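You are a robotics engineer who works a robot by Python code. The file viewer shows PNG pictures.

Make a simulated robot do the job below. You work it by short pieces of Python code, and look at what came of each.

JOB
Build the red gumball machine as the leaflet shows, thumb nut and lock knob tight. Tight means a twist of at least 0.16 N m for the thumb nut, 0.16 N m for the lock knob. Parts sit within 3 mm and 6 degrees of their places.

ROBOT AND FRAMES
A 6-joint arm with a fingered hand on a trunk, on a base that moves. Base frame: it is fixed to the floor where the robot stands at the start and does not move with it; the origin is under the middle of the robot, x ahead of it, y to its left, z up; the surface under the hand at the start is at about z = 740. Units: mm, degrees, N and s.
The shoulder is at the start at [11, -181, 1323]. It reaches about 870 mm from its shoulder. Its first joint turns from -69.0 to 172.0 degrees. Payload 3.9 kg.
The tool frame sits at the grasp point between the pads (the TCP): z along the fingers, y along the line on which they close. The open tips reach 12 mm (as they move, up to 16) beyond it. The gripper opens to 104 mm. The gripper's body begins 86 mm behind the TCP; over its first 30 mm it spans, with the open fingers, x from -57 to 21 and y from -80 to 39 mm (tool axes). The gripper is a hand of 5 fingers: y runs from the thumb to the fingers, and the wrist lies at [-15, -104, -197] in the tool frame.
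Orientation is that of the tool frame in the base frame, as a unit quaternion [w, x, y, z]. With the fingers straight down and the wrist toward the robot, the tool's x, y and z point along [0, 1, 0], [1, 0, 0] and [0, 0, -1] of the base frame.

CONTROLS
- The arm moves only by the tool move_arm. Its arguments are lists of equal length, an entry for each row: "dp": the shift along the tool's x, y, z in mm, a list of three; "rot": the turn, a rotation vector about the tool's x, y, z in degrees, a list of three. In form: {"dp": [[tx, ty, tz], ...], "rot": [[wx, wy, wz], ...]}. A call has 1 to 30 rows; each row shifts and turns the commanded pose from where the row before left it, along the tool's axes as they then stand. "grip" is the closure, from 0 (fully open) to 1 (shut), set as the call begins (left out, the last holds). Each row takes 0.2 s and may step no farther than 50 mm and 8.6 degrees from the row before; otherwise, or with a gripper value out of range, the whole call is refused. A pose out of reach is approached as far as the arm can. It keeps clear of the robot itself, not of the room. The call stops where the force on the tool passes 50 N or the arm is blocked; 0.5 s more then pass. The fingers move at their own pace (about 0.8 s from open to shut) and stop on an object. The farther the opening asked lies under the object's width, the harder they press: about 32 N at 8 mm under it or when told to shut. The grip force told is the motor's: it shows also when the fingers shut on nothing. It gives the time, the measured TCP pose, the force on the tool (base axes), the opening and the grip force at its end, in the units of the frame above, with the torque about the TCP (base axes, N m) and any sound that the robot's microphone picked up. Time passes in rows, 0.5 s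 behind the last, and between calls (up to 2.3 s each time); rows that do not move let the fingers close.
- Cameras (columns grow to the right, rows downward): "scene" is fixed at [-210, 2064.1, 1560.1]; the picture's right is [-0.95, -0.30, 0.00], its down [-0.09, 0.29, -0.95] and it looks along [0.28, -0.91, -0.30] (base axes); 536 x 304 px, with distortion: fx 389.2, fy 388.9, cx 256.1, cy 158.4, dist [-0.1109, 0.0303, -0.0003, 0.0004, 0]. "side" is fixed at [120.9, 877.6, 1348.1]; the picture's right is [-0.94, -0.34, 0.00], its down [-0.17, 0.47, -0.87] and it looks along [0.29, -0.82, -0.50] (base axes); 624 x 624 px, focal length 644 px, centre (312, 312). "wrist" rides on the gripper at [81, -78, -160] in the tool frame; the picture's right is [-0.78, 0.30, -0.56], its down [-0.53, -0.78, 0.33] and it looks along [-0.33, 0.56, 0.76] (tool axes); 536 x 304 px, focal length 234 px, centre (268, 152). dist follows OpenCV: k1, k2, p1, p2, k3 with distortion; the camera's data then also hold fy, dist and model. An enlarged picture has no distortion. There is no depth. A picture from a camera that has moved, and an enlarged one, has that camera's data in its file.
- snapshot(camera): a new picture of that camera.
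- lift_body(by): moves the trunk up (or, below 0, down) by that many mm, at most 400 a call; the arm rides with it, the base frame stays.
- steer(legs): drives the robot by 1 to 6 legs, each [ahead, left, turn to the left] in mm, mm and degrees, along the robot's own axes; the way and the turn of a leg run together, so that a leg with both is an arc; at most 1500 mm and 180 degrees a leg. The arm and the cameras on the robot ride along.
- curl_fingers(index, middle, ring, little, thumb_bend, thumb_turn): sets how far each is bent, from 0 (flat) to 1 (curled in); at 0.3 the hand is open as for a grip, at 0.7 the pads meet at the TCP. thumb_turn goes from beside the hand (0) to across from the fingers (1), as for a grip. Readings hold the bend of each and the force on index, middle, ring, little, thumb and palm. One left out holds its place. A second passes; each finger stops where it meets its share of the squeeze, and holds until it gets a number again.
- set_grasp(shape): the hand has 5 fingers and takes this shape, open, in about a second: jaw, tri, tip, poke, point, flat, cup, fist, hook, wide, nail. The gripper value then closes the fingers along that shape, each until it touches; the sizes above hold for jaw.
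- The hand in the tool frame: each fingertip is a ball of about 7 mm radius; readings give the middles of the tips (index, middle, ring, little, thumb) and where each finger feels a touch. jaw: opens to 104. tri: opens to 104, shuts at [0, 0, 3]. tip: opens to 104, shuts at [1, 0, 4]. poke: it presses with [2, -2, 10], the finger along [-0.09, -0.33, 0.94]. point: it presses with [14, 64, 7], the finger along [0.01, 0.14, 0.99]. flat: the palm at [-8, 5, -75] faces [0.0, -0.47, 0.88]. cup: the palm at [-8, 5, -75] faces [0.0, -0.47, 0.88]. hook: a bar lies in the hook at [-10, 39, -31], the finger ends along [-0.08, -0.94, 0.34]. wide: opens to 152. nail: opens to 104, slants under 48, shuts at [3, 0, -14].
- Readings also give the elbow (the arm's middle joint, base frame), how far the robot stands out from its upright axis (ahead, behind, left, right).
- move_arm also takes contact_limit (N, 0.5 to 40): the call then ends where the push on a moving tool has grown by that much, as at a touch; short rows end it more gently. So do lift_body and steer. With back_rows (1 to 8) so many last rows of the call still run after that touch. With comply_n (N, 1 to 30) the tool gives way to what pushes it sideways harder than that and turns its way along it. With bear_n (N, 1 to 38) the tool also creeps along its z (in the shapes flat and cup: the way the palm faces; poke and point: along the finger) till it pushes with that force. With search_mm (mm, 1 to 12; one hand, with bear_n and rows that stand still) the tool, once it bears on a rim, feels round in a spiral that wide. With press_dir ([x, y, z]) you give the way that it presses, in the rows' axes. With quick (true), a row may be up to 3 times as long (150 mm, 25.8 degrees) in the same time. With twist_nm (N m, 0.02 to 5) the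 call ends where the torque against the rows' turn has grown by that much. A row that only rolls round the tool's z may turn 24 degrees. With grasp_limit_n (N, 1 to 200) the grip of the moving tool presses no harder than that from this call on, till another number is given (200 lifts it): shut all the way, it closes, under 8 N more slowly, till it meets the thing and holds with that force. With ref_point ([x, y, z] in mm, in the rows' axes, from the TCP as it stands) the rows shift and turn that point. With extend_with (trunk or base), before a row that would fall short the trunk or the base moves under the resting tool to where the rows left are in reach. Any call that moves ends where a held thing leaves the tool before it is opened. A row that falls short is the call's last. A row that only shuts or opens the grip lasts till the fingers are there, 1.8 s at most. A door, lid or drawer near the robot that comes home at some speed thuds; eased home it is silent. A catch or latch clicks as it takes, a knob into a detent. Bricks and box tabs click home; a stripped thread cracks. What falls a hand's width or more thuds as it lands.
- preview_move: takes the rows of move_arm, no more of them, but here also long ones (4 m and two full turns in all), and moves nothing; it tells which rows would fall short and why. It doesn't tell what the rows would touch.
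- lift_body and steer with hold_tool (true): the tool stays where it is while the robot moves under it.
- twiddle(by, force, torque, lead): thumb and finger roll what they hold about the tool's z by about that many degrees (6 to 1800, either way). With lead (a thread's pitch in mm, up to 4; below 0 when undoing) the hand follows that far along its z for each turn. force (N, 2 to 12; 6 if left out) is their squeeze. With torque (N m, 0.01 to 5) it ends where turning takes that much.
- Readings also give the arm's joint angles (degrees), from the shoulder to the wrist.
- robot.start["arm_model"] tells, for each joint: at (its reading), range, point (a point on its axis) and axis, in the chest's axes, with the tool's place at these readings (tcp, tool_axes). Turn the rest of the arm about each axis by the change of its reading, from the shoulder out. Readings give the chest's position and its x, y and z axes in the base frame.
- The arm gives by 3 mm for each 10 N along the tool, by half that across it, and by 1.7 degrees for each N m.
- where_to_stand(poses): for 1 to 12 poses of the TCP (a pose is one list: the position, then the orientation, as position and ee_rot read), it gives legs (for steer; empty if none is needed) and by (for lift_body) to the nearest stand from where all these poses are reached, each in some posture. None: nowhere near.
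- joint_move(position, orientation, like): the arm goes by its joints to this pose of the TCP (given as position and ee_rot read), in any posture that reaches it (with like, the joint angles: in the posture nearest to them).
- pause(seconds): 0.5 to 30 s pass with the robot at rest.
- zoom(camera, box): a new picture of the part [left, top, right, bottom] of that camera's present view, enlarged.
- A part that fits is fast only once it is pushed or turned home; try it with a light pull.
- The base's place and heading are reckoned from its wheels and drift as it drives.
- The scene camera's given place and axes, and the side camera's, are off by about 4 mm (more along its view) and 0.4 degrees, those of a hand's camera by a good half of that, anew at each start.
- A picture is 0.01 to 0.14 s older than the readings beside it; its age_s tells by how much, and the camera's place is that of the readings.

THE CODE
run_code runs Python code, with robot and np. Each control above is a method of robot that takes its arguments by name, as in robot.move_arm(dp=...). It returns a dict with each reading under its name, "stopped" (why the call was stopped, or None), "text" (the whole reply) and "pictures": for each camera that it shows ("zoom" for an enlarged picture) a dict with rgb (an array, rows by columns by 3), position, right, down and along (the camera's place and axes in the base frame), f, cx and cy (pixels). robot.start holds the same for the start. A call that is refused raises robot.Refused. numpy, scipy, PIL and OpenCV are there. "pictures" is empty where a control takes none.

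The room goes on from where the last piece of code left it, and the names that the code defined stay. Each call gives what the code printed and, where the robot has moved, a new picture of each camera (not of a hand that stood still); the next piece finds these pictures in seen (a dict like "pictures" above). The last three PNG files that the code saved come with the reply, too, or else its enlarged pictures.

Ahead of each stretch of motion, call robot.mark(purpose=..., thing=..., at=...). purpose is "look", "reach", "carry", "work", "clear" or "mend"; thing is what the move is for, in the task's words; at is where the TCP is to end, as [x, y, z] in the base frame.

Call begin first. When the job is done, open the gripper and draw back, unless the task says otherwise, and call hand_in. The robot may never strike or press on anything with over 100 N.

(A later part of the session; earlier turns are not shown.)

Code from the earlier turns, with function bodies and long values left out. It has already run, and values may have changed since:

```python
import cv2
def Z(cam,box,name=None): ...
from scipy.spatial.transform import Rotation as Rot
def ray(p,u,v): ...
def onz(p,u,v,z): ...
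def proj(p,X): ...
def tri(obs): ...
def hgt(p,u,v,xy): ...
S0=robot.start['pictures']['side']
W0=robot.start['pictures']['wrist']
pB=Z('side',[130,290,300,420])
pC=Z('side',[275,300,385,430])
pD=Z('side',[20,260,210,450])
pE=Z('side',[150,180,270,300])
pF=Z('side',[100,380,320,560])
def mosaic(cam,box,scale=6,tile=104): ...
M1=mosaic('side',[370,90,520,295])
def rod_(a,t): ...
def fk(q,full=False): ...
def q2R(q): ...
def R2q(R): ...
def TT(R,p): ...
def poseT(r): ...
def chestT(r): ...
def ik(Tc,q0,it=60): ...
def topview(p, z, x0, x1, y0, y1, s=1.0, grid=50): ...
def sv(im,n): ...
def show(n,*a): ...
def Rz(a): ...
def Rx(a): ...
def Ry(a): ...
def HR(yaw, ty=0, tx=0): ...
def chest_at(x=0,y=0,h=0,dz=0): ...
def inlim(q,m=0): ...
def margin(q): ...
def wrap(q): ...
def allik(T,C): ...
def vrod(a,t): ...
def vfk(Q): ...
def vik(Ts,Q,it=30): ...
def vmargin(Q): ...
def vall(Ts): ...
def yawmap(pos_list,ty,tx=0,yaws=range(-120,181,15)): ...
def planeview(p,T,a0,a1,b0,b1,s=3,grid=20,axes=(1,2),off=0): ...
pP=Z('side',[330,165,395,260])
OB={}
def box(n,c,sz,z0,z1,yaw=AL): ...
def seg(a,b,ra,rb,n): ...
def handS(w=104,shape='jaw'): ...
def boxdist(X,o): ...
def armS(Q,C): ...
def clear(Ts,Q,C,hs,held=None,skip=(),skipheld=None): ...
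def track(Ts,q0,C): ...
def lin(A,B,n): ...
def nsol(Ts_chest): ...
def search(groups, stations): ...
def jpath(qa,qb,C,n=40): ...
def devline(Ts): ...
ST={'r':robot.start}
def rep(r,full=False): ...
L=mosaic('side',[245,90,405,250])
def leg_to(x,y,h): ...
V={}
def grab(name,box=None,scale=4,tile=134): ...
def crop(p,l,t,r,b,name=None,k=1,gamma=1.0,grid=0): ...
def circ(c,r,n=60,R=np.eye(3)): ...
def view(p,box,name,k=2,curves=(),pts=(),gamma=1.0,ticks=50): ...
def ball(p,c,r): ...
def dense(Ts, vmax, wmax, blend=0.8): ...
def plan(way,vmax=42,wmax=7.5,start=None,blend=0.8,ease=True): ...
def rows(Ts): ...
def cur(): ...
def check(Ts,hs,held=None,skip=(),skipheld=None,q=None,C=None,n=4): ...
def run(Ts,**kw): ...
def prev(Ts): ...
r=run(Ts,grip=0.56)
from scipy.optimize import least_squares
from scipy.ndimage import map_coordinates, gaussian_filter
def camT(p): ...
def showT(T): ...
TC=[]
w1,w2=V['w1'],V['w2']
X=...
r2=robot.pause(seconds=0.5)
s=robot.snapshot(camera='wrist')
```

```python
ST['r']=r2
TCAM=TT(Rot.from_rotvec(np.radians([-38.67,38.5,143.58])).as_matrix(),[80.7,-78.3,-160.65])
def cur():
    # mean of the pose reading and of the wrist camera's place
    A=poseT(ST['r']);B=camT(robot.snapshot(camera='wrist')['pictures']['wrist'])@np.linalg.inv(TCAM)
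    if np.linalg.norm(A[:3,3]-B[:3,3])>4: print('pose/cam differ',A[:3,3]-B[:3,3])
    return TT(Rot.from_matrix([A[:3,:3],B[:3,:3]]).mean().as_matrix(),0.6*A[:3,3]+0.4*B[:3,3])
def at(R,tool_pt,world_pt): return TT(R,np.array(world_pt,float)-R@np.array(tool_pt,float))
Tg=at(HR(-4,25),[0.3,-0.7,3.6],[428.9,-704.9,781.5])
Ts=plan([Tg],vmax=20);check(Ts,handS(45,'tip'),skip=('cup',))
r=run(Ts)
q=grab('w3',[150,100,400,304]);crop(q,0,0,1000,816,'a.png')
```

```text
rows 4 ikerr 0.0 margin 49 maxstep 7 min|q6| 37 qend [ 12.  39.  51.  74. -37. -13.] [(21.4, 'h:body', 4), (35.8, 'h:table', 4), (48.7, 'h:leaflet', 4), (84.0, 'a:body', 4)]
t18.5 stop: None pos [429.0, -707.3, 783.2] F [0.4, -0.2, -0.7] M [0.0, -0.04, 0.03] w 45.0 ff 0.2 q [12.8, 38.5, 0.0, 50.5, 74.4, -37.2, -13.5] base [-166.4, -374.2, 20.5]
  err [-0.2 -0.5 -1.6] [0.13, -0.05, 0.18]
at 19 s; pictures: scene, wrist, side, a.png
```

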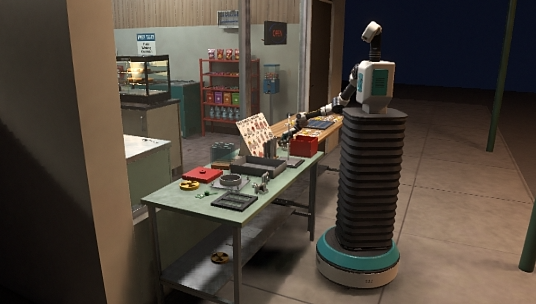

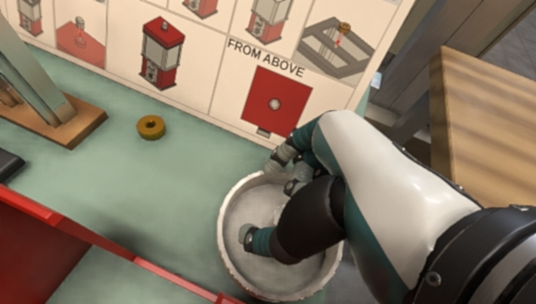

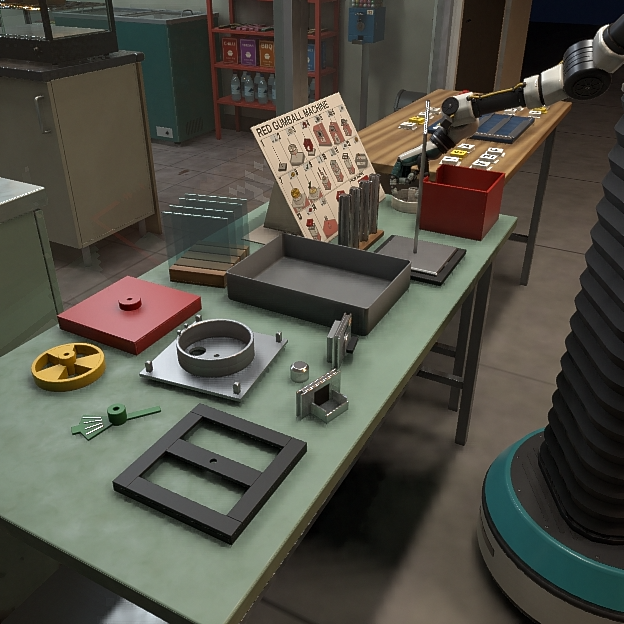

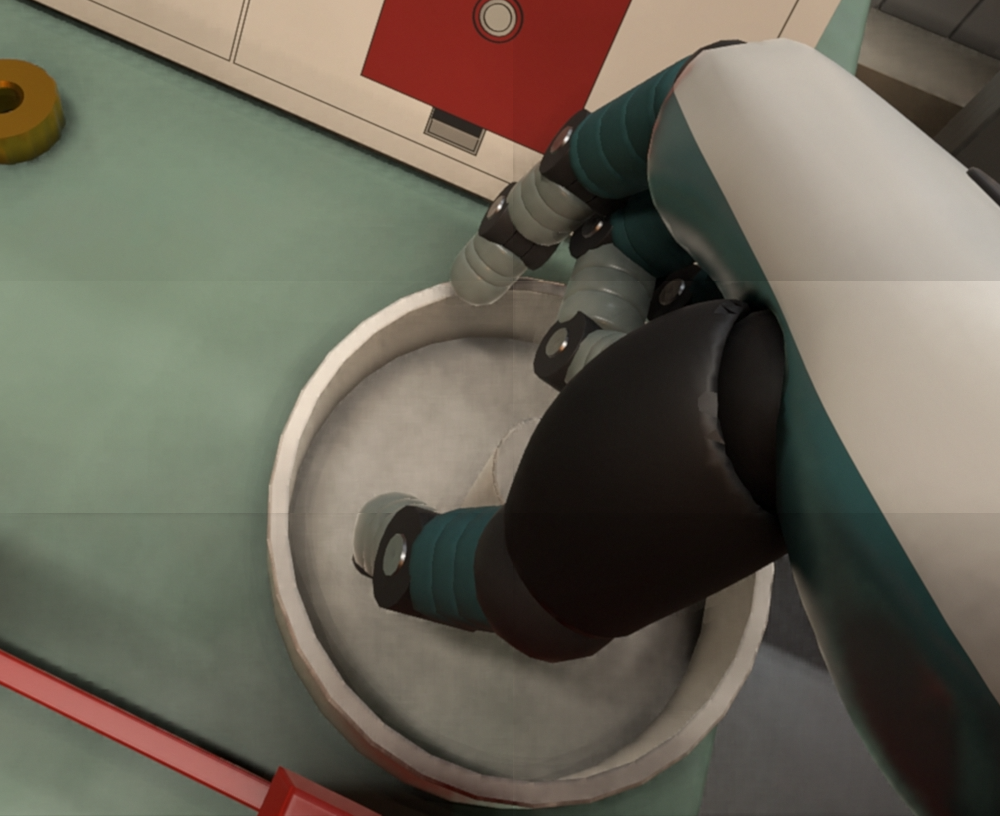

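```python
c=np.array([428.9,-704.9,790.6])
q=grab('w3')
T=cur();tips=np.array(ST['r']['fingertips'])@T[:3,:3].T+T[:3,3]
view(q,[300,300,1500,1216],'a.png',1,[circ(c,12),circ(c-[0,0,21],55),ball(q,tips[0],7),ball(q,tips[4],7)],[c,[482.7,-575.5,752.1],[527.7,-694.1,788.],[517.2,-662.6,763.],[432.,-523.6,756.9]])
Z('side',[370,140,450,220],'b.png')
print(ST['r']['text'])
```

```text
time_s: 18.5
position: [429.0, -707.3, 783.2]
ee_rot: [-0.148, 0.713, 0.667, 0.159]
force: [0.4, -0.2, -0.7]
moment: [0.0, -0.04, 0.03]
width: 45.0
finger_force: 0.2
shape: tip
bend: [0.52, 0.93, 0.95, 0.96, 0.53, 1.0]
finger forces: [0.0, 0.1, 0.0, 0.1, 0.1, 0.0]
fingertips: [[0.5, 29.0, 3.6], [-9.3, -4.2, -47.1], [-25.8, -6.7, -54.8], [-36.6, -7.9, -61.1], [0.0, -30.4, 3.5]]
joint angles: [12.8, 38.5, 0.0, 50.5, 74.4, -37.2, -13.5]
elbow: [56.3, -704.2, 1107.4]
joints allow a turn about the tool's z of: [90.0, 0.0]
trunk travel left (down, up): [-453.0, 4.0]
robot x, y, heading: [-166.4, -374.2, 20.5]
stands out: [494.0, 317.0, 284.0, 615.0]
chest position: [-196.0, -387.2, 1352.8]
chest axes: [[0.9383, 0.3458, -0.0004], [-0.3458, 0.9383, 0.0019], [0.001, -0.0017, 1.0]]
at 19 s; pictures: a.png, b.png
```

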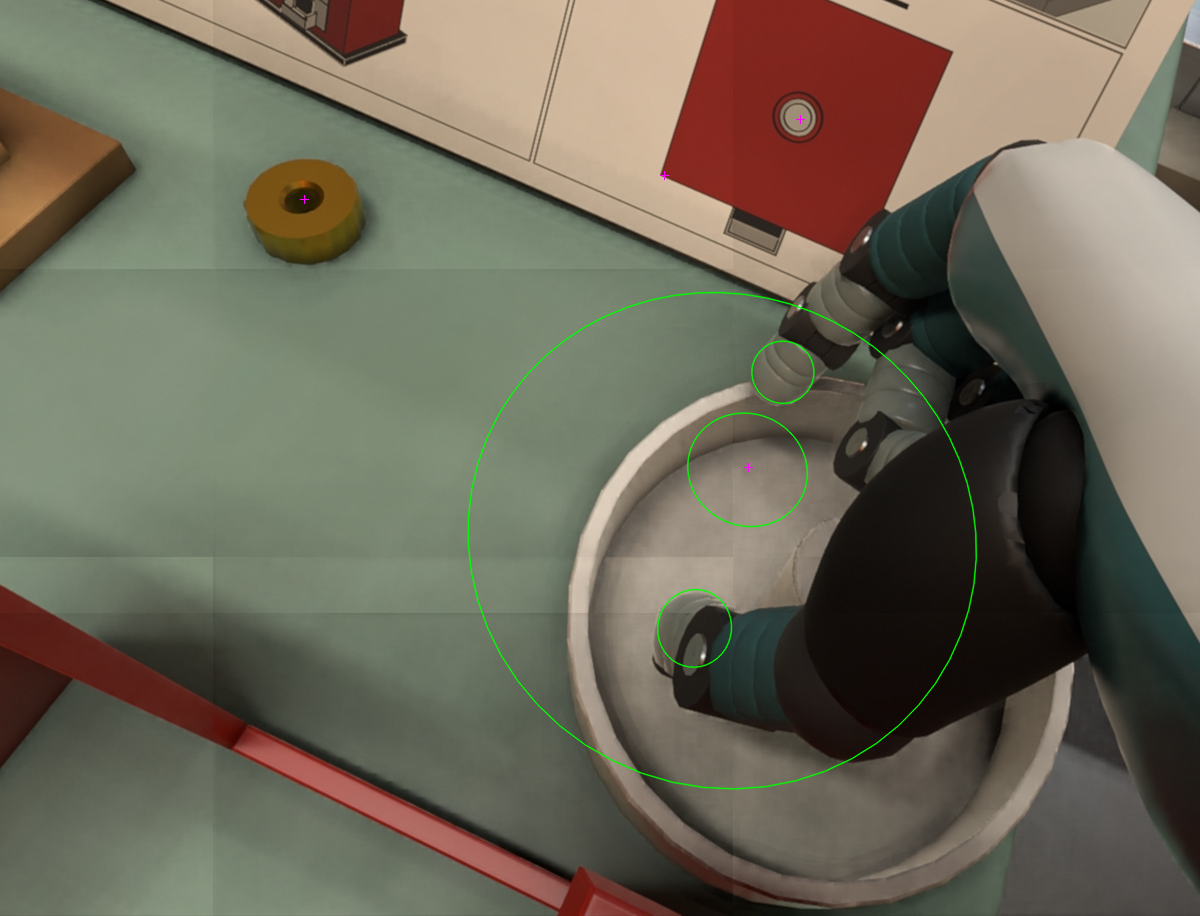

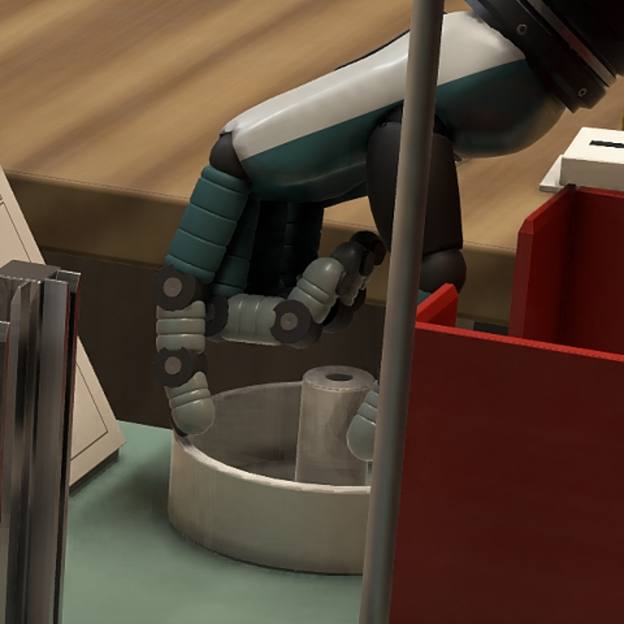

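```python
def prep(p,s=1.0):
    if p.get('_s')!=s:
        p['_g']=np.stack([gaussian_filter(p['rgb'][...,i].astype(np.float32)**0.75,s) for i in range(3)],-1);p['_s']=s
    return p['_g']
def find_edges(p,X,X2,w,pol=None,prior=True):
    g=prep(p);uv=proj(p,X);t=proj(p,X2)-uv;t/=np.linalg.norm(t,axis=1,keepdims=True)+1e-12;n=np.c_[-t[:,1],t[:,0]]
    s=np.arange(-w-1,w+1.01,0.25);prof=0
    for k in (-1.5,0,1.5):
        P=uv[:,None]+n[:,None]*s[None,:,None]+t[:,None]*k-0.5
        prof=prof+np.stack([map_coordinates(g[...,c],[P[...,1],P[...,0]],order=1,mode='nearest') for c in range(3)],-1)/3
    G=np.linalg.norm(np.gradient(prof,0.25,axis=1),axis=2)
    Gw=G*(np.exp(-0.5*(s/(w*0.8))**2) if prior else 1)
    loc=np.zeros_like(G,bool);loc[:,1:-1]=(G[:,1:-1]>=G[:,:-2])&(G[:,1:-1]>=G[:,2:])
    j=np.where(loc,Gw,0).argmax(1);mag=G[np.arange(len(j)),j]*loc[np.arange(len(j)),j]
    H,W=g.shape[:2];ok=(uv[:,0]>w)&(uv[:,0]<W-w)&(uv[:,1]>w)&(uv[:,1]<H-w)&(mag>0.5)
    return uv+n*s[j][:,None],n,ok
def fit(views,x0,ws=(12,6,3),prior=None,verbose=True):
    # views: list of (p, fn) ; fn(x)->(X,X2) points and nearby points along the edge
    x=np.array(x0,float)
    for w in ws:
        E=[find_edges(p,*fn(x),w) for p,fn in views]
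        def res(y):
            o=[(np.einsum('ni,ni->n',proj(p,fn(y)[0])-e,n))[ok] for (p,fn),(e,n,ok) in zip(views,E)]
            if prior is not None: o.append((y-np.array(x0))/np.array(prior))
            return np.concatenate(o)
        s=least_squares(res,x,loss='cauchy',f_scale=max(0.6,w/5));x=s.x
    rr=res(x);sd=np.sqrt(np.diag(np.linalg.pinv(s.jac.T@s.jac)))*0.7
    if verbose: print('fit',x.round(2).tolist(),'sd',sd.round(2).tolist(),'n',len(rr),'med %.2f'%np.median(np.abs(rr)),'inl %.2f'%np.mean(np.abs(rr)<1.5))
    return x
def arc(c,r,a0,a1,n=30,R=np.eye(3)):
    a=np.radians(np.linspace(a0,a1,n));f=lambda a:np.array(c)+np.c_[r*np.cos(a),r*np.sin(a),0*a]@R.T
    return f(a),f(a+0.01)
def line(a,b,n=20,t0=0.08,t1=0.92):
    a=np.array(a,float);b=np.array(b,float);t=np.linspace(t0,t1,n)[:,None];return a+(b-a)*t,a+(b-a)*(t+0.01)
def cat(*L): return np.vstack([l[0] for l in L]),np.vstack([l[1] for l in L])
def dots(p,XX,box,name,k=2,gamma=1.0):
    l,t,r,b=[int(x) for x in box];l=max(l,0);t=max(t,0)
    im=crop(p,l,t,r,b,None,k,gamma).copy()
    for u,v in (proj(p,XX)-[l,t])*k-0.5: cv2.circle(im,(int(round(u*16)),int(round(v*16))),18,(0,255,0),-1,cv2.LINE_AA,4)
    if name: sv(im,name)
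    return im
f=lambda x:cat(arc([x[0],x[1],x[2]],x[3],5,170,50),arc([x[0],x[1],x[2]],x[4],5,170,50))
x=fit([(V['w1'],f),(V['w2'],f)],[428.9,-704.9,769.5,55,52],ws=(4,3,2))
f=lambda x:cat(arc([x[0],x[1],x[2]],x[3],-60,120,30),arc([x[0],x[1],x[2]],x[4],0,360,30))
y=fit([(V['w1'],f),(V['w2'],f)],[428.9,-704.9,790.6,12,4.7],ws=(4,3,2))
pts=np.array([onz(q,u+300,v+300,x[2]) for u,v in [(570,600),(600,490),(700,400),(600,760),(700,860),(1072,700)]]);
s=least_squares(lambda c:np.linalg.norm(pts[:,:2]-c,axis=1)-x[3],[410,-730]);print(s.x,s.fun)
f=lambda c:cat(arc([c[0],c[1],x[2]],x[3],25,140,40),arc([c[0],c[1],x[2]],x[4],25,250,60))
c=fit([(q,f)],s.x,ws=(5,3,2));dots(q,f(c)[0],[800,600,1450,1216],'a.png',1.5)
```

```text
fit [428.8, -704.67, 770.57, 54.6, 53.05] sd [0.15, 0.13, 0.51, 0.14, 0.14] n 142 med 0.48 inl 0.86
fit [428.44, -704.88, 791.79, 11.39, 4.54] sd [0.22, 0.06, 0.7, 0.06, 0.04] n 120 med 0.48 inl 1.00
[ 415.  -730.5] [-0.6 -0.2 -1.5  0.3 -0.9 -1.9]
fit [414.47, -729.71] sd [0.05, 0.04] n 77 med 0.69 inl 0.86
at 19 s; pictures: a.png
```

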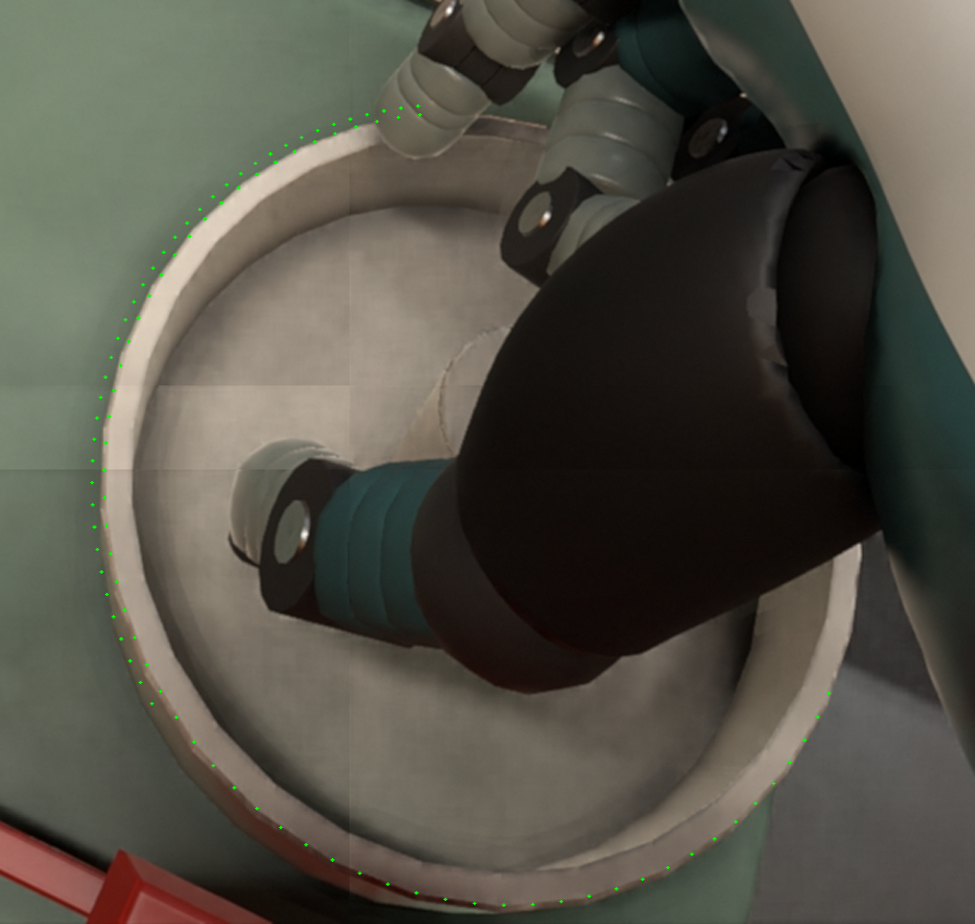

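```python
f=lambda c:cat(arc([c[0],c[1],770.6],53,15,140,40),arc([c[0],c[1],770.6],50,15,250,60))
c=fit([(q,f)],c,ws=(4,3,2))
robot.mark(purpose='mend',thing='white cash cup (it has shifted)',at=[c[0],c[1]-2,785])
Tg=at(HR(-4,25),[0.3,-0.7,3.6],[c[0],c[1],782])
Ts=plan([Tg],vmax=14);check(Ts,handS(45,'tip'),skip=('cup',))
r=run(Ts)
q=grab('w4',[190,130,360,304])
T=cur();tips=np.array(ST['r']['fingertips'])@T[:3,:3].T+T[:3,3]
c2=fit([(q,f)],c,ws=(8,4,2));print((tips[0]+tips[4])/2)
view(q,[0,0,680,696],'a.png',1.3,[circ([*c2,791],12),circ([*c2,770.6],53)],[(tips[0]+tips[4])/2])
```

```text
fit [414.84, -729.88] sd [0.04, 0.05] n 82 med 0.98 inl 0.71
rows 4 ikerr 0.0 margin 48 maxstep 2 min|q6| 37 qend [ 10.  42.  51.  80. -37. -16.] [(20.7, 'h:body', 0), (34.3, 'h:table', 0), (48.1, 'h:leaflet', 0), (83.0, 'a:body', 0)]
t19.6 stop: None pos [417.1, -733.1, 785.2] F [0.5, 0.4, 0.3] M [-0.01, -0.01, 0.02] w 45.0 ff 0.0 q [10.3, 41.4, 0.0, 50.7, 79.9, -37.4, -16.5] base [-166.4, -374.2, 20.5]
  err [ 1.4 -0.6  0. ] [0.11, -0.06, 0.05]
fit [414.0, -729.66] sd [0.05, 0.06] n 79 med 0.94 inl 0.70
[ 416.2 -730.6  782. ]
at 20 s; pictures: scene, wrist, side, a.png
```

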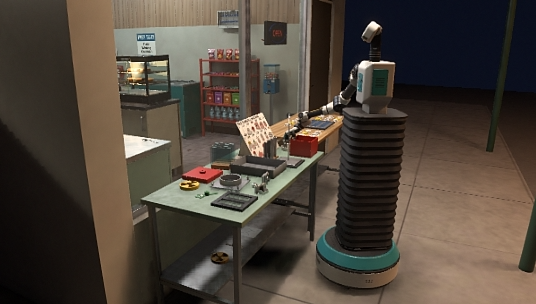

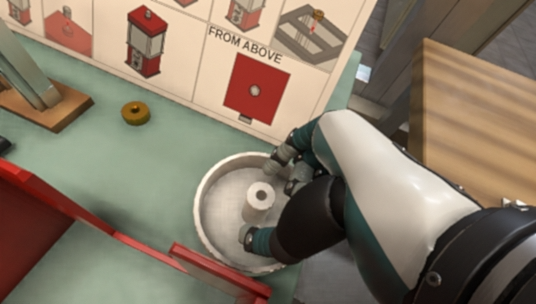

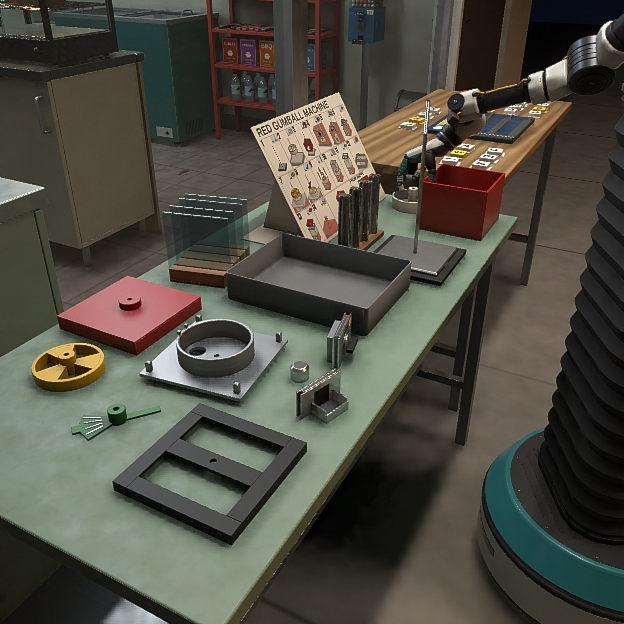

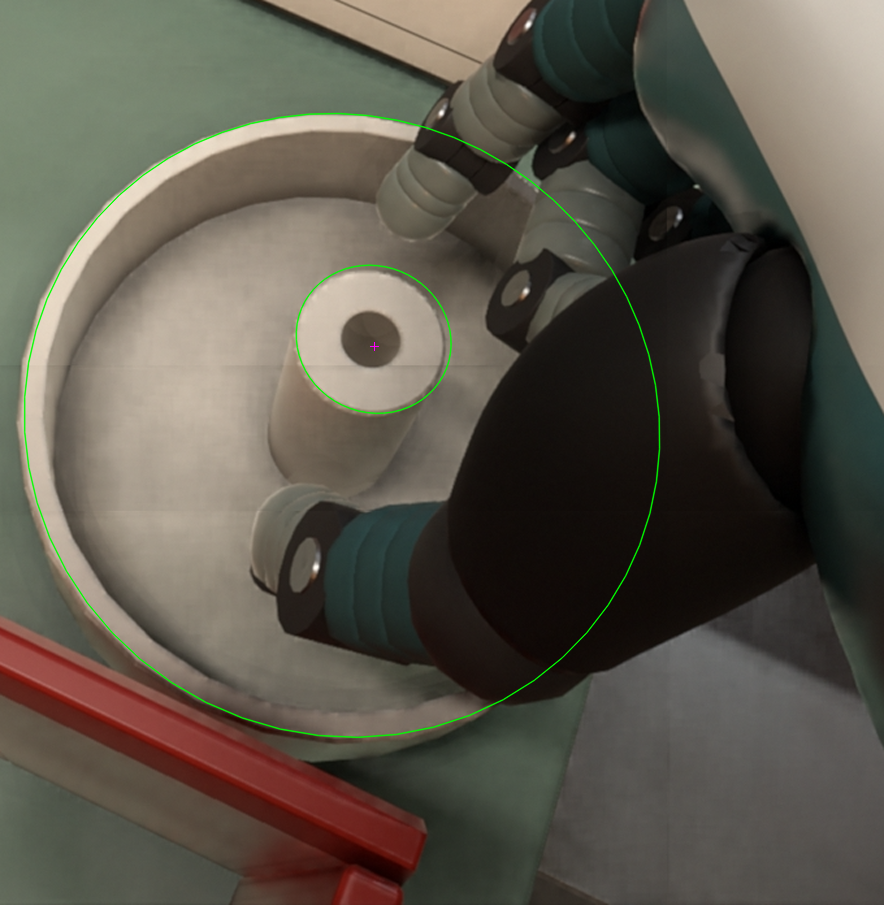

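```python
robot.mark(purpose='reach',thing='white cash cup',at=[414.5,-732,785])
T=cur();d=T[:3,:3].T@np.array([-2.0,0.9,0])
r=rep(robot.move_arm(dp=[d.tolist()]+[[0,0,0]]*3,rot=[[0,0,0]]*4,grip=1.0,grasp_limit_n=14));print(r['fingertips'],r['finger forces'])
robot.mark(purpose='carry',thing='white cash cup',at=[339,-406,1135])
T=cur();Ts=plan([TT(T[:3,:3],T[:3,3]+[6,3,115])],vmax=35)
r=run(Ts);print(r['fingertips'],r['finger forces'])
q=grab('w5');crop(q,300,300,1500,1216,'a.png')
ps=Z('side',[365,120,455,210],'b.png')
```

```text
t20.9 stop: None pos [414.3, -730.9, 785.8] F [-0.4, 0.3, -0.1] M [-0.01, -0.02, 0.02] w 13.3 ff 14.2 q [9.2, 41.6, 0.0, 52.1, 79.5, -37.0, -15.3] base [-166.4, -374.2, 20.5]
[[-0.2, 16.2, 5.2], [-9.3, -4.2, -47.1], [-25.8, -6.7, -54.8], [-37.0, -8.6, -62.6], [0.0, -18.3, 4.5]] [3.1, 0.0, 0.0, 0.1, 3.2, 0.0]
t22.5 stop: None pos [422.3, -729.2, 899.3] F [0.3, 0.2, -0.2] M [-0.04, 0.0, -0.03] w 17.4 ff 14.1 q [-5.5, 55.5, 0.0, 80.3, 71.2, -37.1, 16.4] base [-166.4, -374.1, 20.5]
  err [ 2.  -1.3 -1.3] [-0.32, 0.04, -0.26]
[[-0.4, 15.0, 3.8], [-7.8, -1.9, -58.3], [-24.5, -4.7, -64.1], [-37.0, -6.3, -70.1], [-0.4, -16.6, 3.2]] [13.2, 0.1, 0.0, 0.1, 13.2, 0.1]
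at 22 s; pictures: scene, wrist, side, a.png, b.png
```

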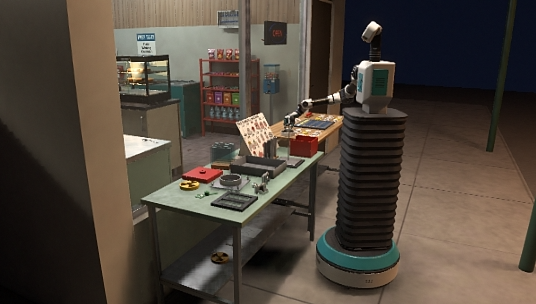

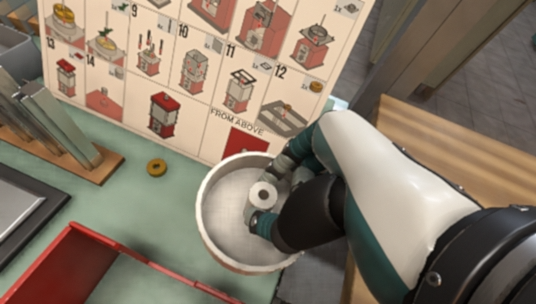

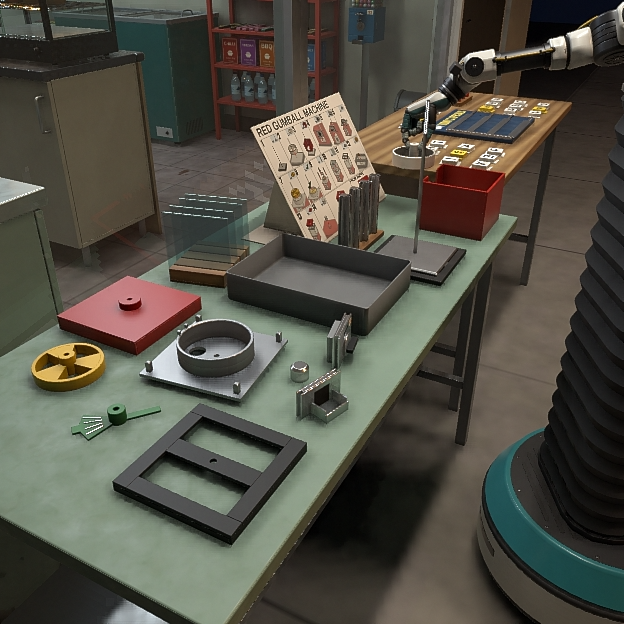

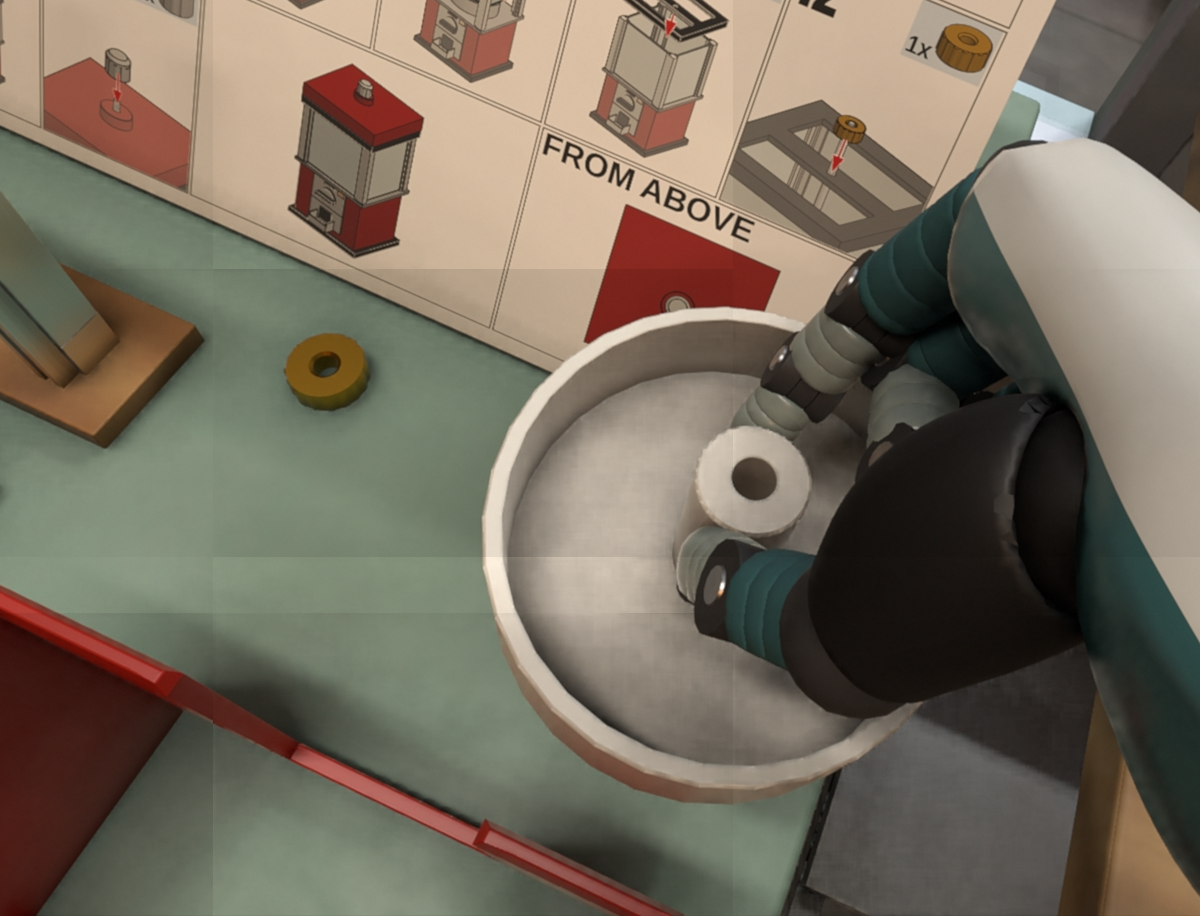

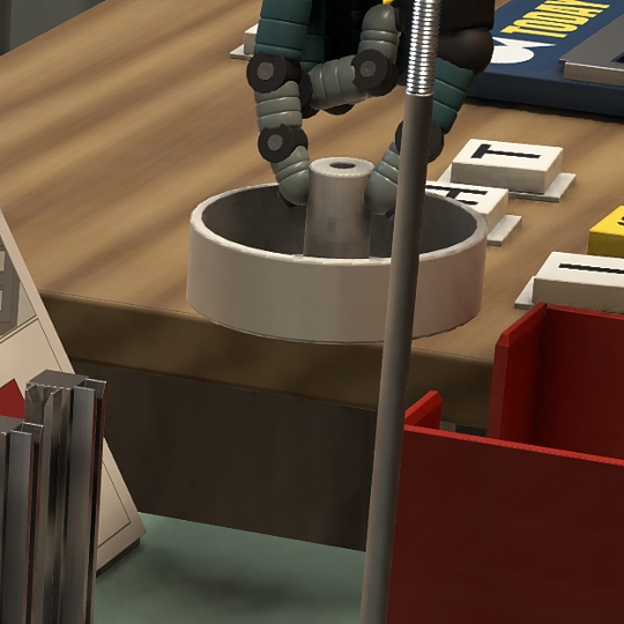

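```python
f=lambda x:cat(arc([x[0],x[1],x[2]],x[3],5,150,50),arc([x[0],x[1],x[2]],x[4],5,170,50),arc([x[0],x[1],x[5]],x[4],-10,100,40),arc([x[0],x[1],x[6]],x[7],0,360,30))
x=fit([(V['w1'],f),(V['w2'],f)],[428.8,-704.7,770.5,53,50,744,791.5,4.55],ws=(4,3,2))
CUP=x.copy()
def tiltR(a,b): return Rot.from_rotvec(np.radians([a,b,0])).as_matrix()
def xf(XX,R,p): return XX[0]@R.T+p,XX[1]@R.T+p
def cupm(x,a0):
    zr,zf=CUP[2]-CUP[6],CUP[5]-CUP[6]
    return xf(cat(arc([0,0,zr],CUP[3],a0+15,a0+130,40),arc([0,0,zr],CUP[4],a0+15,a0+230,60),arc([0,0,zf],CUP[4],a0+20,a0+110,30),arc([0,0,0],CUP[7],0,360,30)),tiltR(x[3],x[4]),x[:3])
q=V['w5'];Tq=camT(q)@np.linalg.inv(TCAM)
x0=np.r_[Tq[:3,:3]@[0,-0.7,3.6]+Tq[:3,3]+[0,0,9.5],0,0]
x=fit([(q,lambda x:cupm(x,-4))],x0,ws=(8,4,2));dots(q,cupm(x,-4)[0],[750,560,1300,1120],'a.png',1.5)
Tcup_in=np.linalg.inv(Tq)@TT(tiltR(x[3],x[4]),x[:3]);showT(Tcup_in)
g=lambda y:xf(cat(arc([0,0,-21],53,-170,-100,20),arc([0,0,-21],53,-60,10,20),arc([0,0,-21],50,50,95,30),arc([0,0,-51],53,20,95,30),arc([0,0,0],4.5,0,360,20)),tiltR(y[3],y[4]),y[:3]*[1,0,1]+[0,x[1],0])
print(hgt(ps,342,165,x[:2]),x)
```

```text
fit [428.69, -704.87, 770.93, 53.17, 49.45, 744.22, 790.9, 4.56] sd [0.1, 0.05, 0.33, 0.08, 0.07, 0.38, 0.33, 0.04] n 334 med 0.27 inl 0.95
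fit [419.32, -728.87, 904.61, 0.16, 0.62] sd [0.06, 0.04, 0.14, 0.09, 0.08] n 160 med 0.26 inl 0.96
[2.62, -1.82, -5.16] [118.23, 110.09, 26.56]
[ 419.2 -728.9  907.2] [ 419.3 -728.9  904.6    0.2    0.6]
at 22 s; pictures: a.png
```

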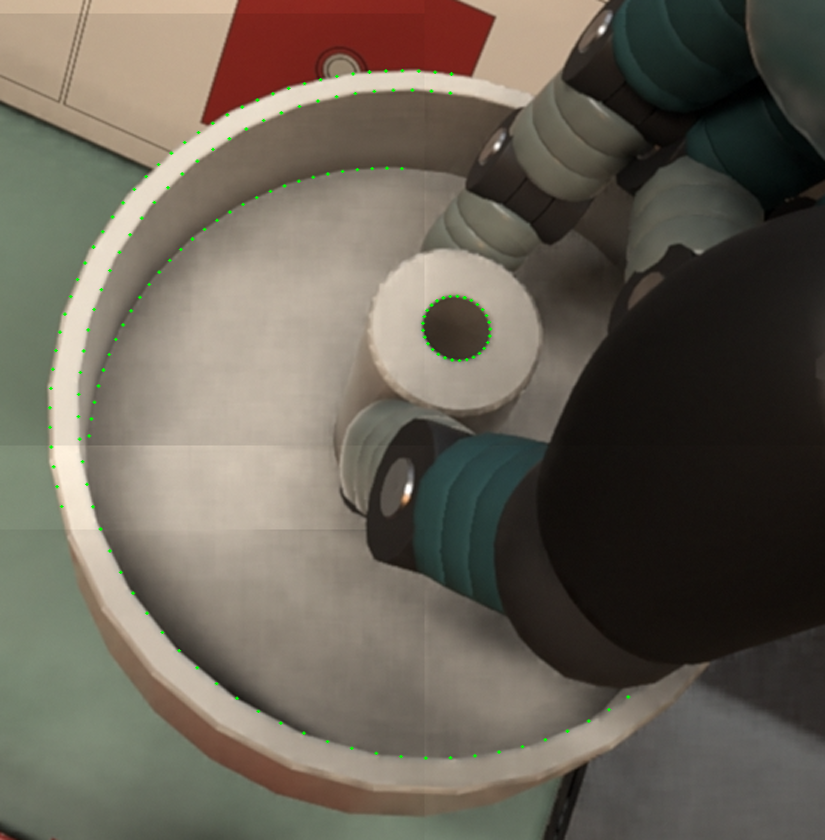

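```python
OB.pop('cup',None)
def heldS(Tin,pts,r): 
    X=np.array(pts)@Tin[:3,:3].T+Tin[:3,3];return np.c_[X,np.full(len(X),r)]
cupS=heldS(Tcup_in,np.vstack([circ([0,0,z],50,16) for z in (-23,-47)]),3)
def place(Tin,p,yaw_hand):
    # hand pose that puts the held frame upright at p, with the hand heading yaw_hand
    R=Tin[:3,:3].T;y=R[:,1];R=Rz(yaw_hand-np.degrees(np.arctan2(y[1],y[0])))@R
    return at(R,Tin[:3,3],p)
hs=handS(24,'tip')
for yw in (10,20,30):
    way=[place(Tcup_in,[410,-640,1060],yw*0.4),place(Tcup_in,[360,-495,1142],yw)]
    Ts=plan(way);Q=check(Ts,hs,cupS)
    Ts2=plan([place(Tcup_in,[339,-406,1142],yw),place(Tcup_in,[339,-406,808],yw)],start=Ts[-1],blend=0);check(Ts2,hs,cupS,skipheld=('rod','base'),q=Q[-1])
```

```text
rows 10 ikerr 47.2 margin 16 maxstep 23 min|q6| 19 qend [-23. 103. 128.  48. -27.  88.] [(16.9, 'p:body', 0), (36.7, 'p:rod', 10), (57.9, 'h:body', 0), (72.4, 'p:leaflet', 0)]
rows 12 ikerr 0.0 margin -56 maxstep 29 min|q6| 18 qend [-98. 159.  75. -47. -40. 228.] [(5.4, 'h:rod', 5), (18.0, 'p:table', 12), (35.2, 'h:base', 12), (53.2, 'h:table', 12)]
rows 10 ikerr 11.4 margin 19 maxstep 9 min|q6| 18 qend [-24. 109. 125.  68. -18.  67.] [(16.9, 'p:body', 0), (36.1, 'p:rod', 10), (57.9, 'h:body', 0), (72.4, 'p:leaflet', 0)]
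rows 12 ikerr 16.6 margin -77 maxstep 108 min|q6| 9 qend [-99. 160.  68. -63. -39. 237.] [(4.9, 'h:rod', 5), (18.0, 'p:table', 12), (35.2, 'h:base', 12), (48.3, 'h:post3', 11)]
rows 10 ikerr 0.0 margin 24 maxstep 11 min|q6| 34 qend [ 14.  57. 120.  75. -74.  27.] [(16.9, 'p:body', 0), (35.9, 'p:rod', 10), (57.9, 'h:body', 0), (72.4, 'p:leaflet', 0)]
rows 12 ikerr 0.0 margin 17 maxstep 13 min|q6| 58 qend [  7.  12.  84.  44. -58. -12.] [(4.5, 'h:rod', 5), (18.0, 'p:table', 12), (35.2, 'h:base', 12), (40.8, 'h:post2', 11)]
at 22 s; pictures: none, as the robot has not moved
```

```python
yw=32
way=[place(Tcup_in,[425,-650,1000],14),place(Tcup_in,[375,-490,1143],yw)]
Ts=plan(way);Q=check(Ts,hs,cupS);print(Q[:,1].round());prev(Ts)
if Q[:,1].max()<80:
    r=run(Ts)
    q=grab('w6');crop(q,200,300,1400,1216,'a.png')
```

```text
rows 10 ikerr 0.0 margin 29 maxstep 8 min|q6| 37 qend [ 20.  50. 115.  73. -81.  22.] [(16.9, 'p:body', 0), (35.8, 'p:rod', 10), (57.9, 'h:body', 0), (72.4, 'p:leaflet', 0)]
[56. 57. 59. 61. 62. 63. 63. 61. 58. 53. 50.]
every row is in reach
fingertips at the last pose, as now bent (base frame): [[387.0, -479.0, 1136.0], [389.0, -516.0, 1189.0], [397.0, -534.0, 1188.0], [403.0, -545.0, 1188.0], [360.0, -496.0, 1137.0]]
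t25.1 stop: None pos [374.9, -488.4, 1142.4] F [0.2, 0.3, 0.7] M [0.0, -0.02, -0.02] w 17.5 ff 14.2 q [20.0, 50.0, 0.0, 115.8, 72.4, -82.0, 23.1] base [-166.4, -374.2, 20.5]
  err [-2.1  0.8  4.4] [-0.07, -0.32, -0.0]
at 25 s; pictures: scene, wrist, side, a.png
```

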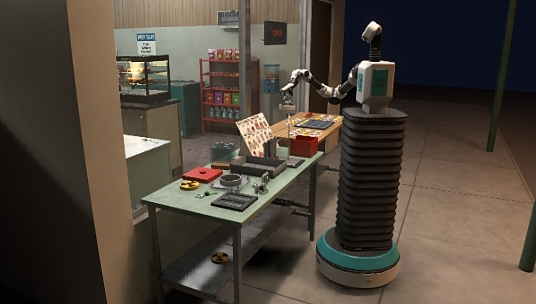

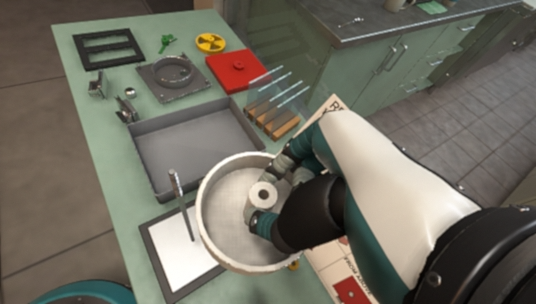

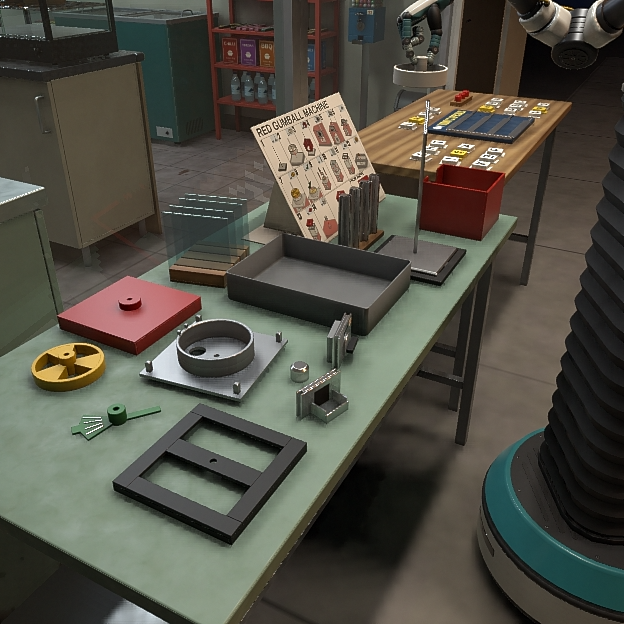

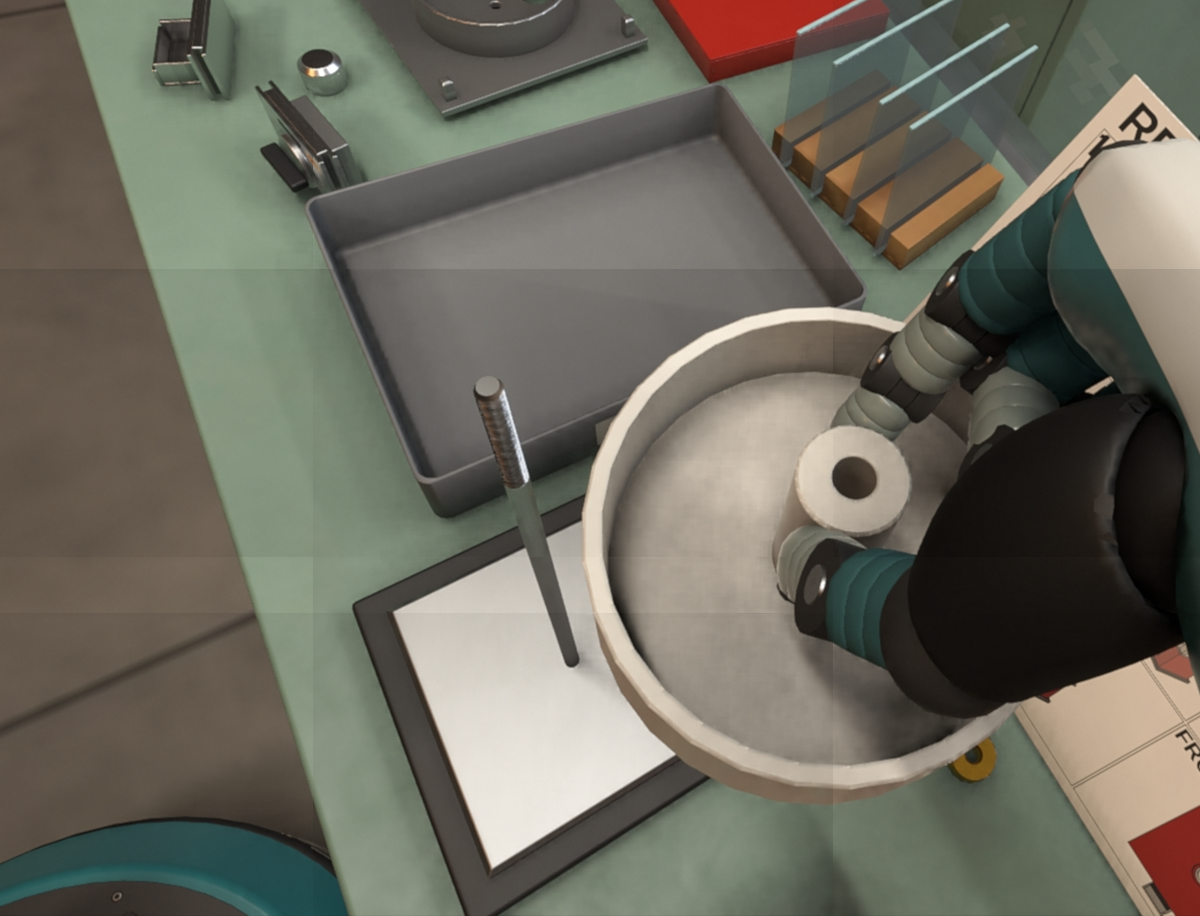

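```python
SS=mosaic('side',[10,30,530,560],scale=6,tile=104)
def patches(items,name,half=20,k=5,cols=6):
    tiles=[]
    for lab,p,u,v in items:
        M=np.array([[k,0,-(u-half)*k+0.5*k-0.5],[0,k,-(v-half)*k+0.5*k-0.5]])
        im=cv2.warpAffine(p['rgb'],M,(2*half*k,2*half*k),flags=cv2.INTER_CUBIC)
        g=im.astype(float)/255;g=(g/max(np.percentile(g,99.5),0.2))**0.8;im=np.clip(g*255,0,255).astype(np.uint8)
        c=half*k
        for a,b in [((c-14,c),(c-4,c)),((c+4,c),(c+14,c)),((c,c-14),(c,c-4)),((c,c+4),(c,c+14))]: cv2.line(im,a,b,(0,255,255),1)
        cv2.putText(im,lab,(2,12),0,0.45,(255,255,0),1);tiles.append(im)
    while len(tiles)%cols: tiles.append(np.zeros_like(tiles[0]))
    sv(np.vstack([np.hstack(tiles[i:i+cols]) for i in range(0,len(tiles),cols)]),name)
def cv_(pa,u,v,pb): # pixel of pa -> pixel of pb (same camera)
    return tuple(np.round(proj(pb,pa['position']+1000*ray(pa,u,v)),1))
w6=V['w6']
crop(w6,150,50,1200,560,'a.png',1.4)
sp={'rodtip':cv_(M1,349,62,SS),'rodfoot':cv_(M1,270,977,SS),'plinthNL':cv_(M1,399,1099,SS),'plinthNR':cv_(M1,523,943,SS),'plinthFR':cv_(M1,156,872,SS),
'bodyFR':cv_(M1,441,442,SS),'holderNR':cv_(pP,455,430,SS),'hophole':cv_(pB,317,313,SS),'hopNR':cv_(pB,580,254,SS),'hopNL':cv_(pB,408,473,SS),'lidhole':cv_(pD,360,128,SS),'lidNR':cv_(pD,594,121,SS),'lidNL':cv_(pD,381,270,SS),
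'wheelhole':cv_(pD,151,309,SS),'brushhole':cv_(pD,316,488,SS),'framehole':cv_(pF,321,286,SS),'knob':cv_(pC,166,313,SS),'pane1N':cv_(pE,404,201,SS),'pane4N':cv_(pE,503,102,SS),'pane4F':cv_(pE,180,73,SS),'leafTL':cv_(L,36,226,SS),'frameNL':cv_(pF,373,500,SS),'frameNR':cv_(pF,588,234,SS),'cuphole':cv_(S0,421,62,SS)}
patches([(k,SS,*v) for k,v in sp.items()],'b.png')
```

```text
at 25 s; pictures: a.png, b.png
```

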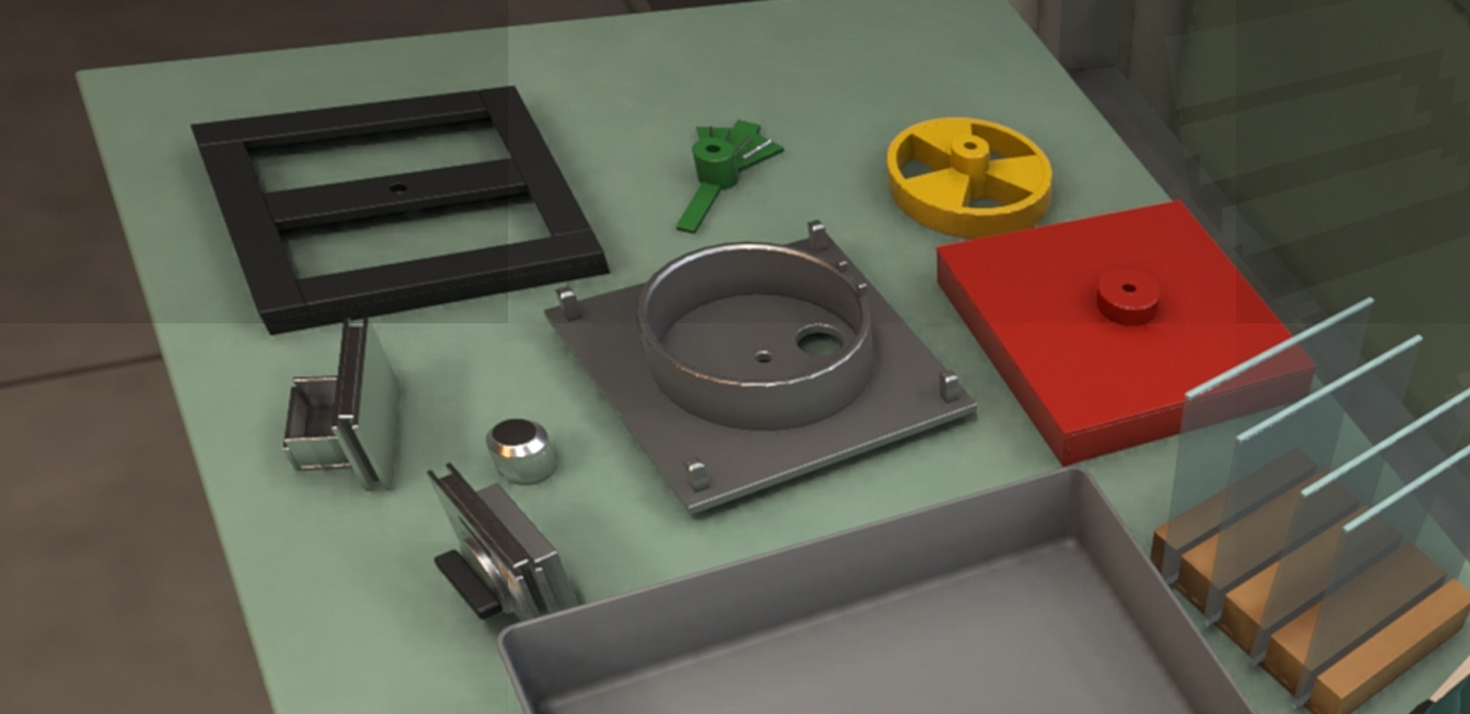

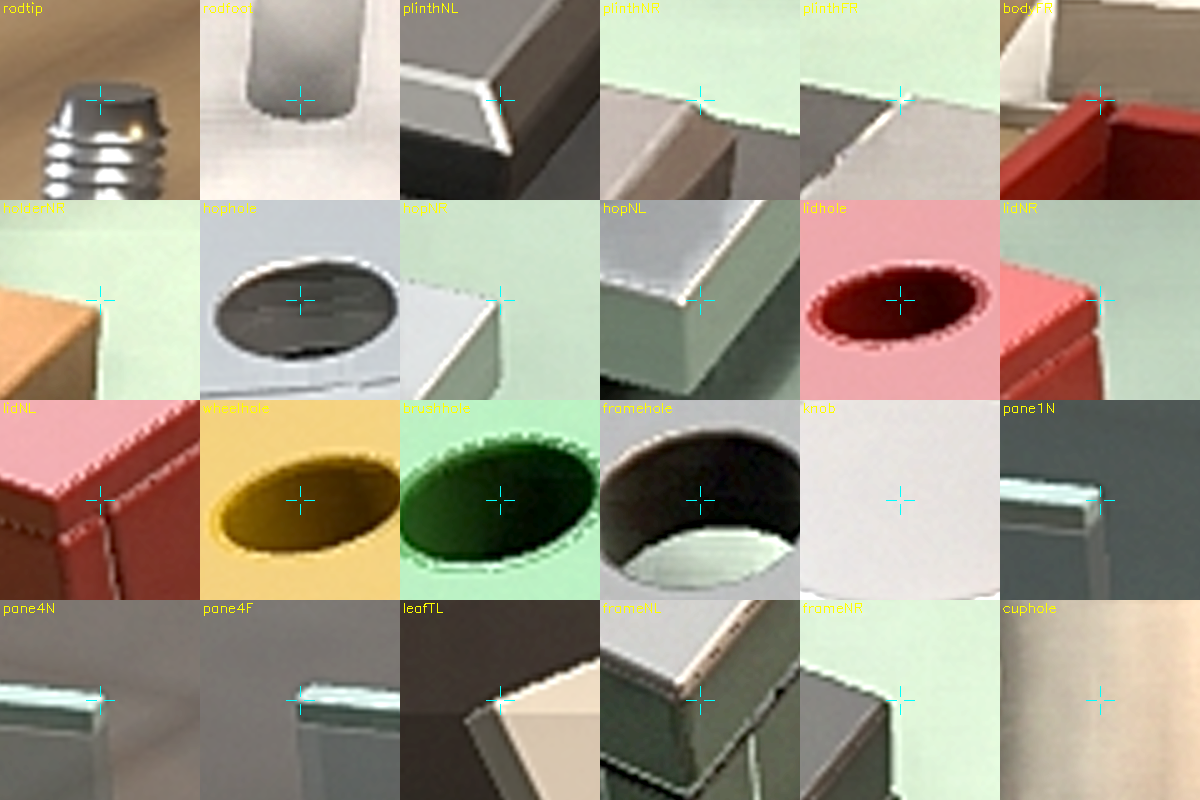

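```python
cor={'rodtip':(1.8,-1.6),'rodfoot':(.4,1),'plinthNL':(-3.2,-4),'plinthNR':(-1.6,.6),'plinthFR':(1,-.4),'holderNR':(0,1.6),'hophole':(1.4,1.6),'hopNR':(0,0),'hopNL':(-3.4,.2),'lidhole':(-.2,.6),'lidNR':(-.6,-2),'lidNL':(-9,.6),'wheelhole':(2.4,.8),'brushhole':(-.4,.2),'framehole':(1.6,1.6),'pane1N':(-.6,-1),'pane4N':(.6,-.4),'pane4F':(.6,-1.6),'leafTL':(-.6,.4),'frameNL':(-4,-1.4),'frameNR':(-2.4,0)}
SP={k:np.array(sp[k])+c for k,c in cor.items()}
a_=lambda u,v:(150+u/1.4,50+v/1.4)
wp={'rodtip':(687.5,687),'rodfoot':(771.5,961),'plinthNL':(594,911),'plinthNR':(692,1169),'hophole':a_(763,356),'hopNR':a_(693,508),'hopNL':a_(545,313),'lidhole':a_(1128,288),'lidNR':a_(1065,434),'lidNL':a_(937,248),'wheelhole':a_(970,146),'brushhole':a_(713,148),'framehole':a_(398,188),'pane1N':a_(1188,397),'pane4N':a_(1345,528),'pane4F':(1236,346),'leafTL':(1336,375),'frameNL':a_(192,125),'frameNR':a_(267,316),'nut':(1174,1056)}
ex=[('holderNR',V['w1'],507,953),('plinthFR',V['w1'],336,1056),('holderNR',V['w2'],395,699),('holderNR',V['w5'],403,734)]
patches([(k,w6,*v) for k,v in wp.items()]+ex,'a.png',half=12,k=8)
crop(SS,2300,60,2650,480,'b.png',2)
```

```text
at 25 s; pictures: a.png, b.png
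```

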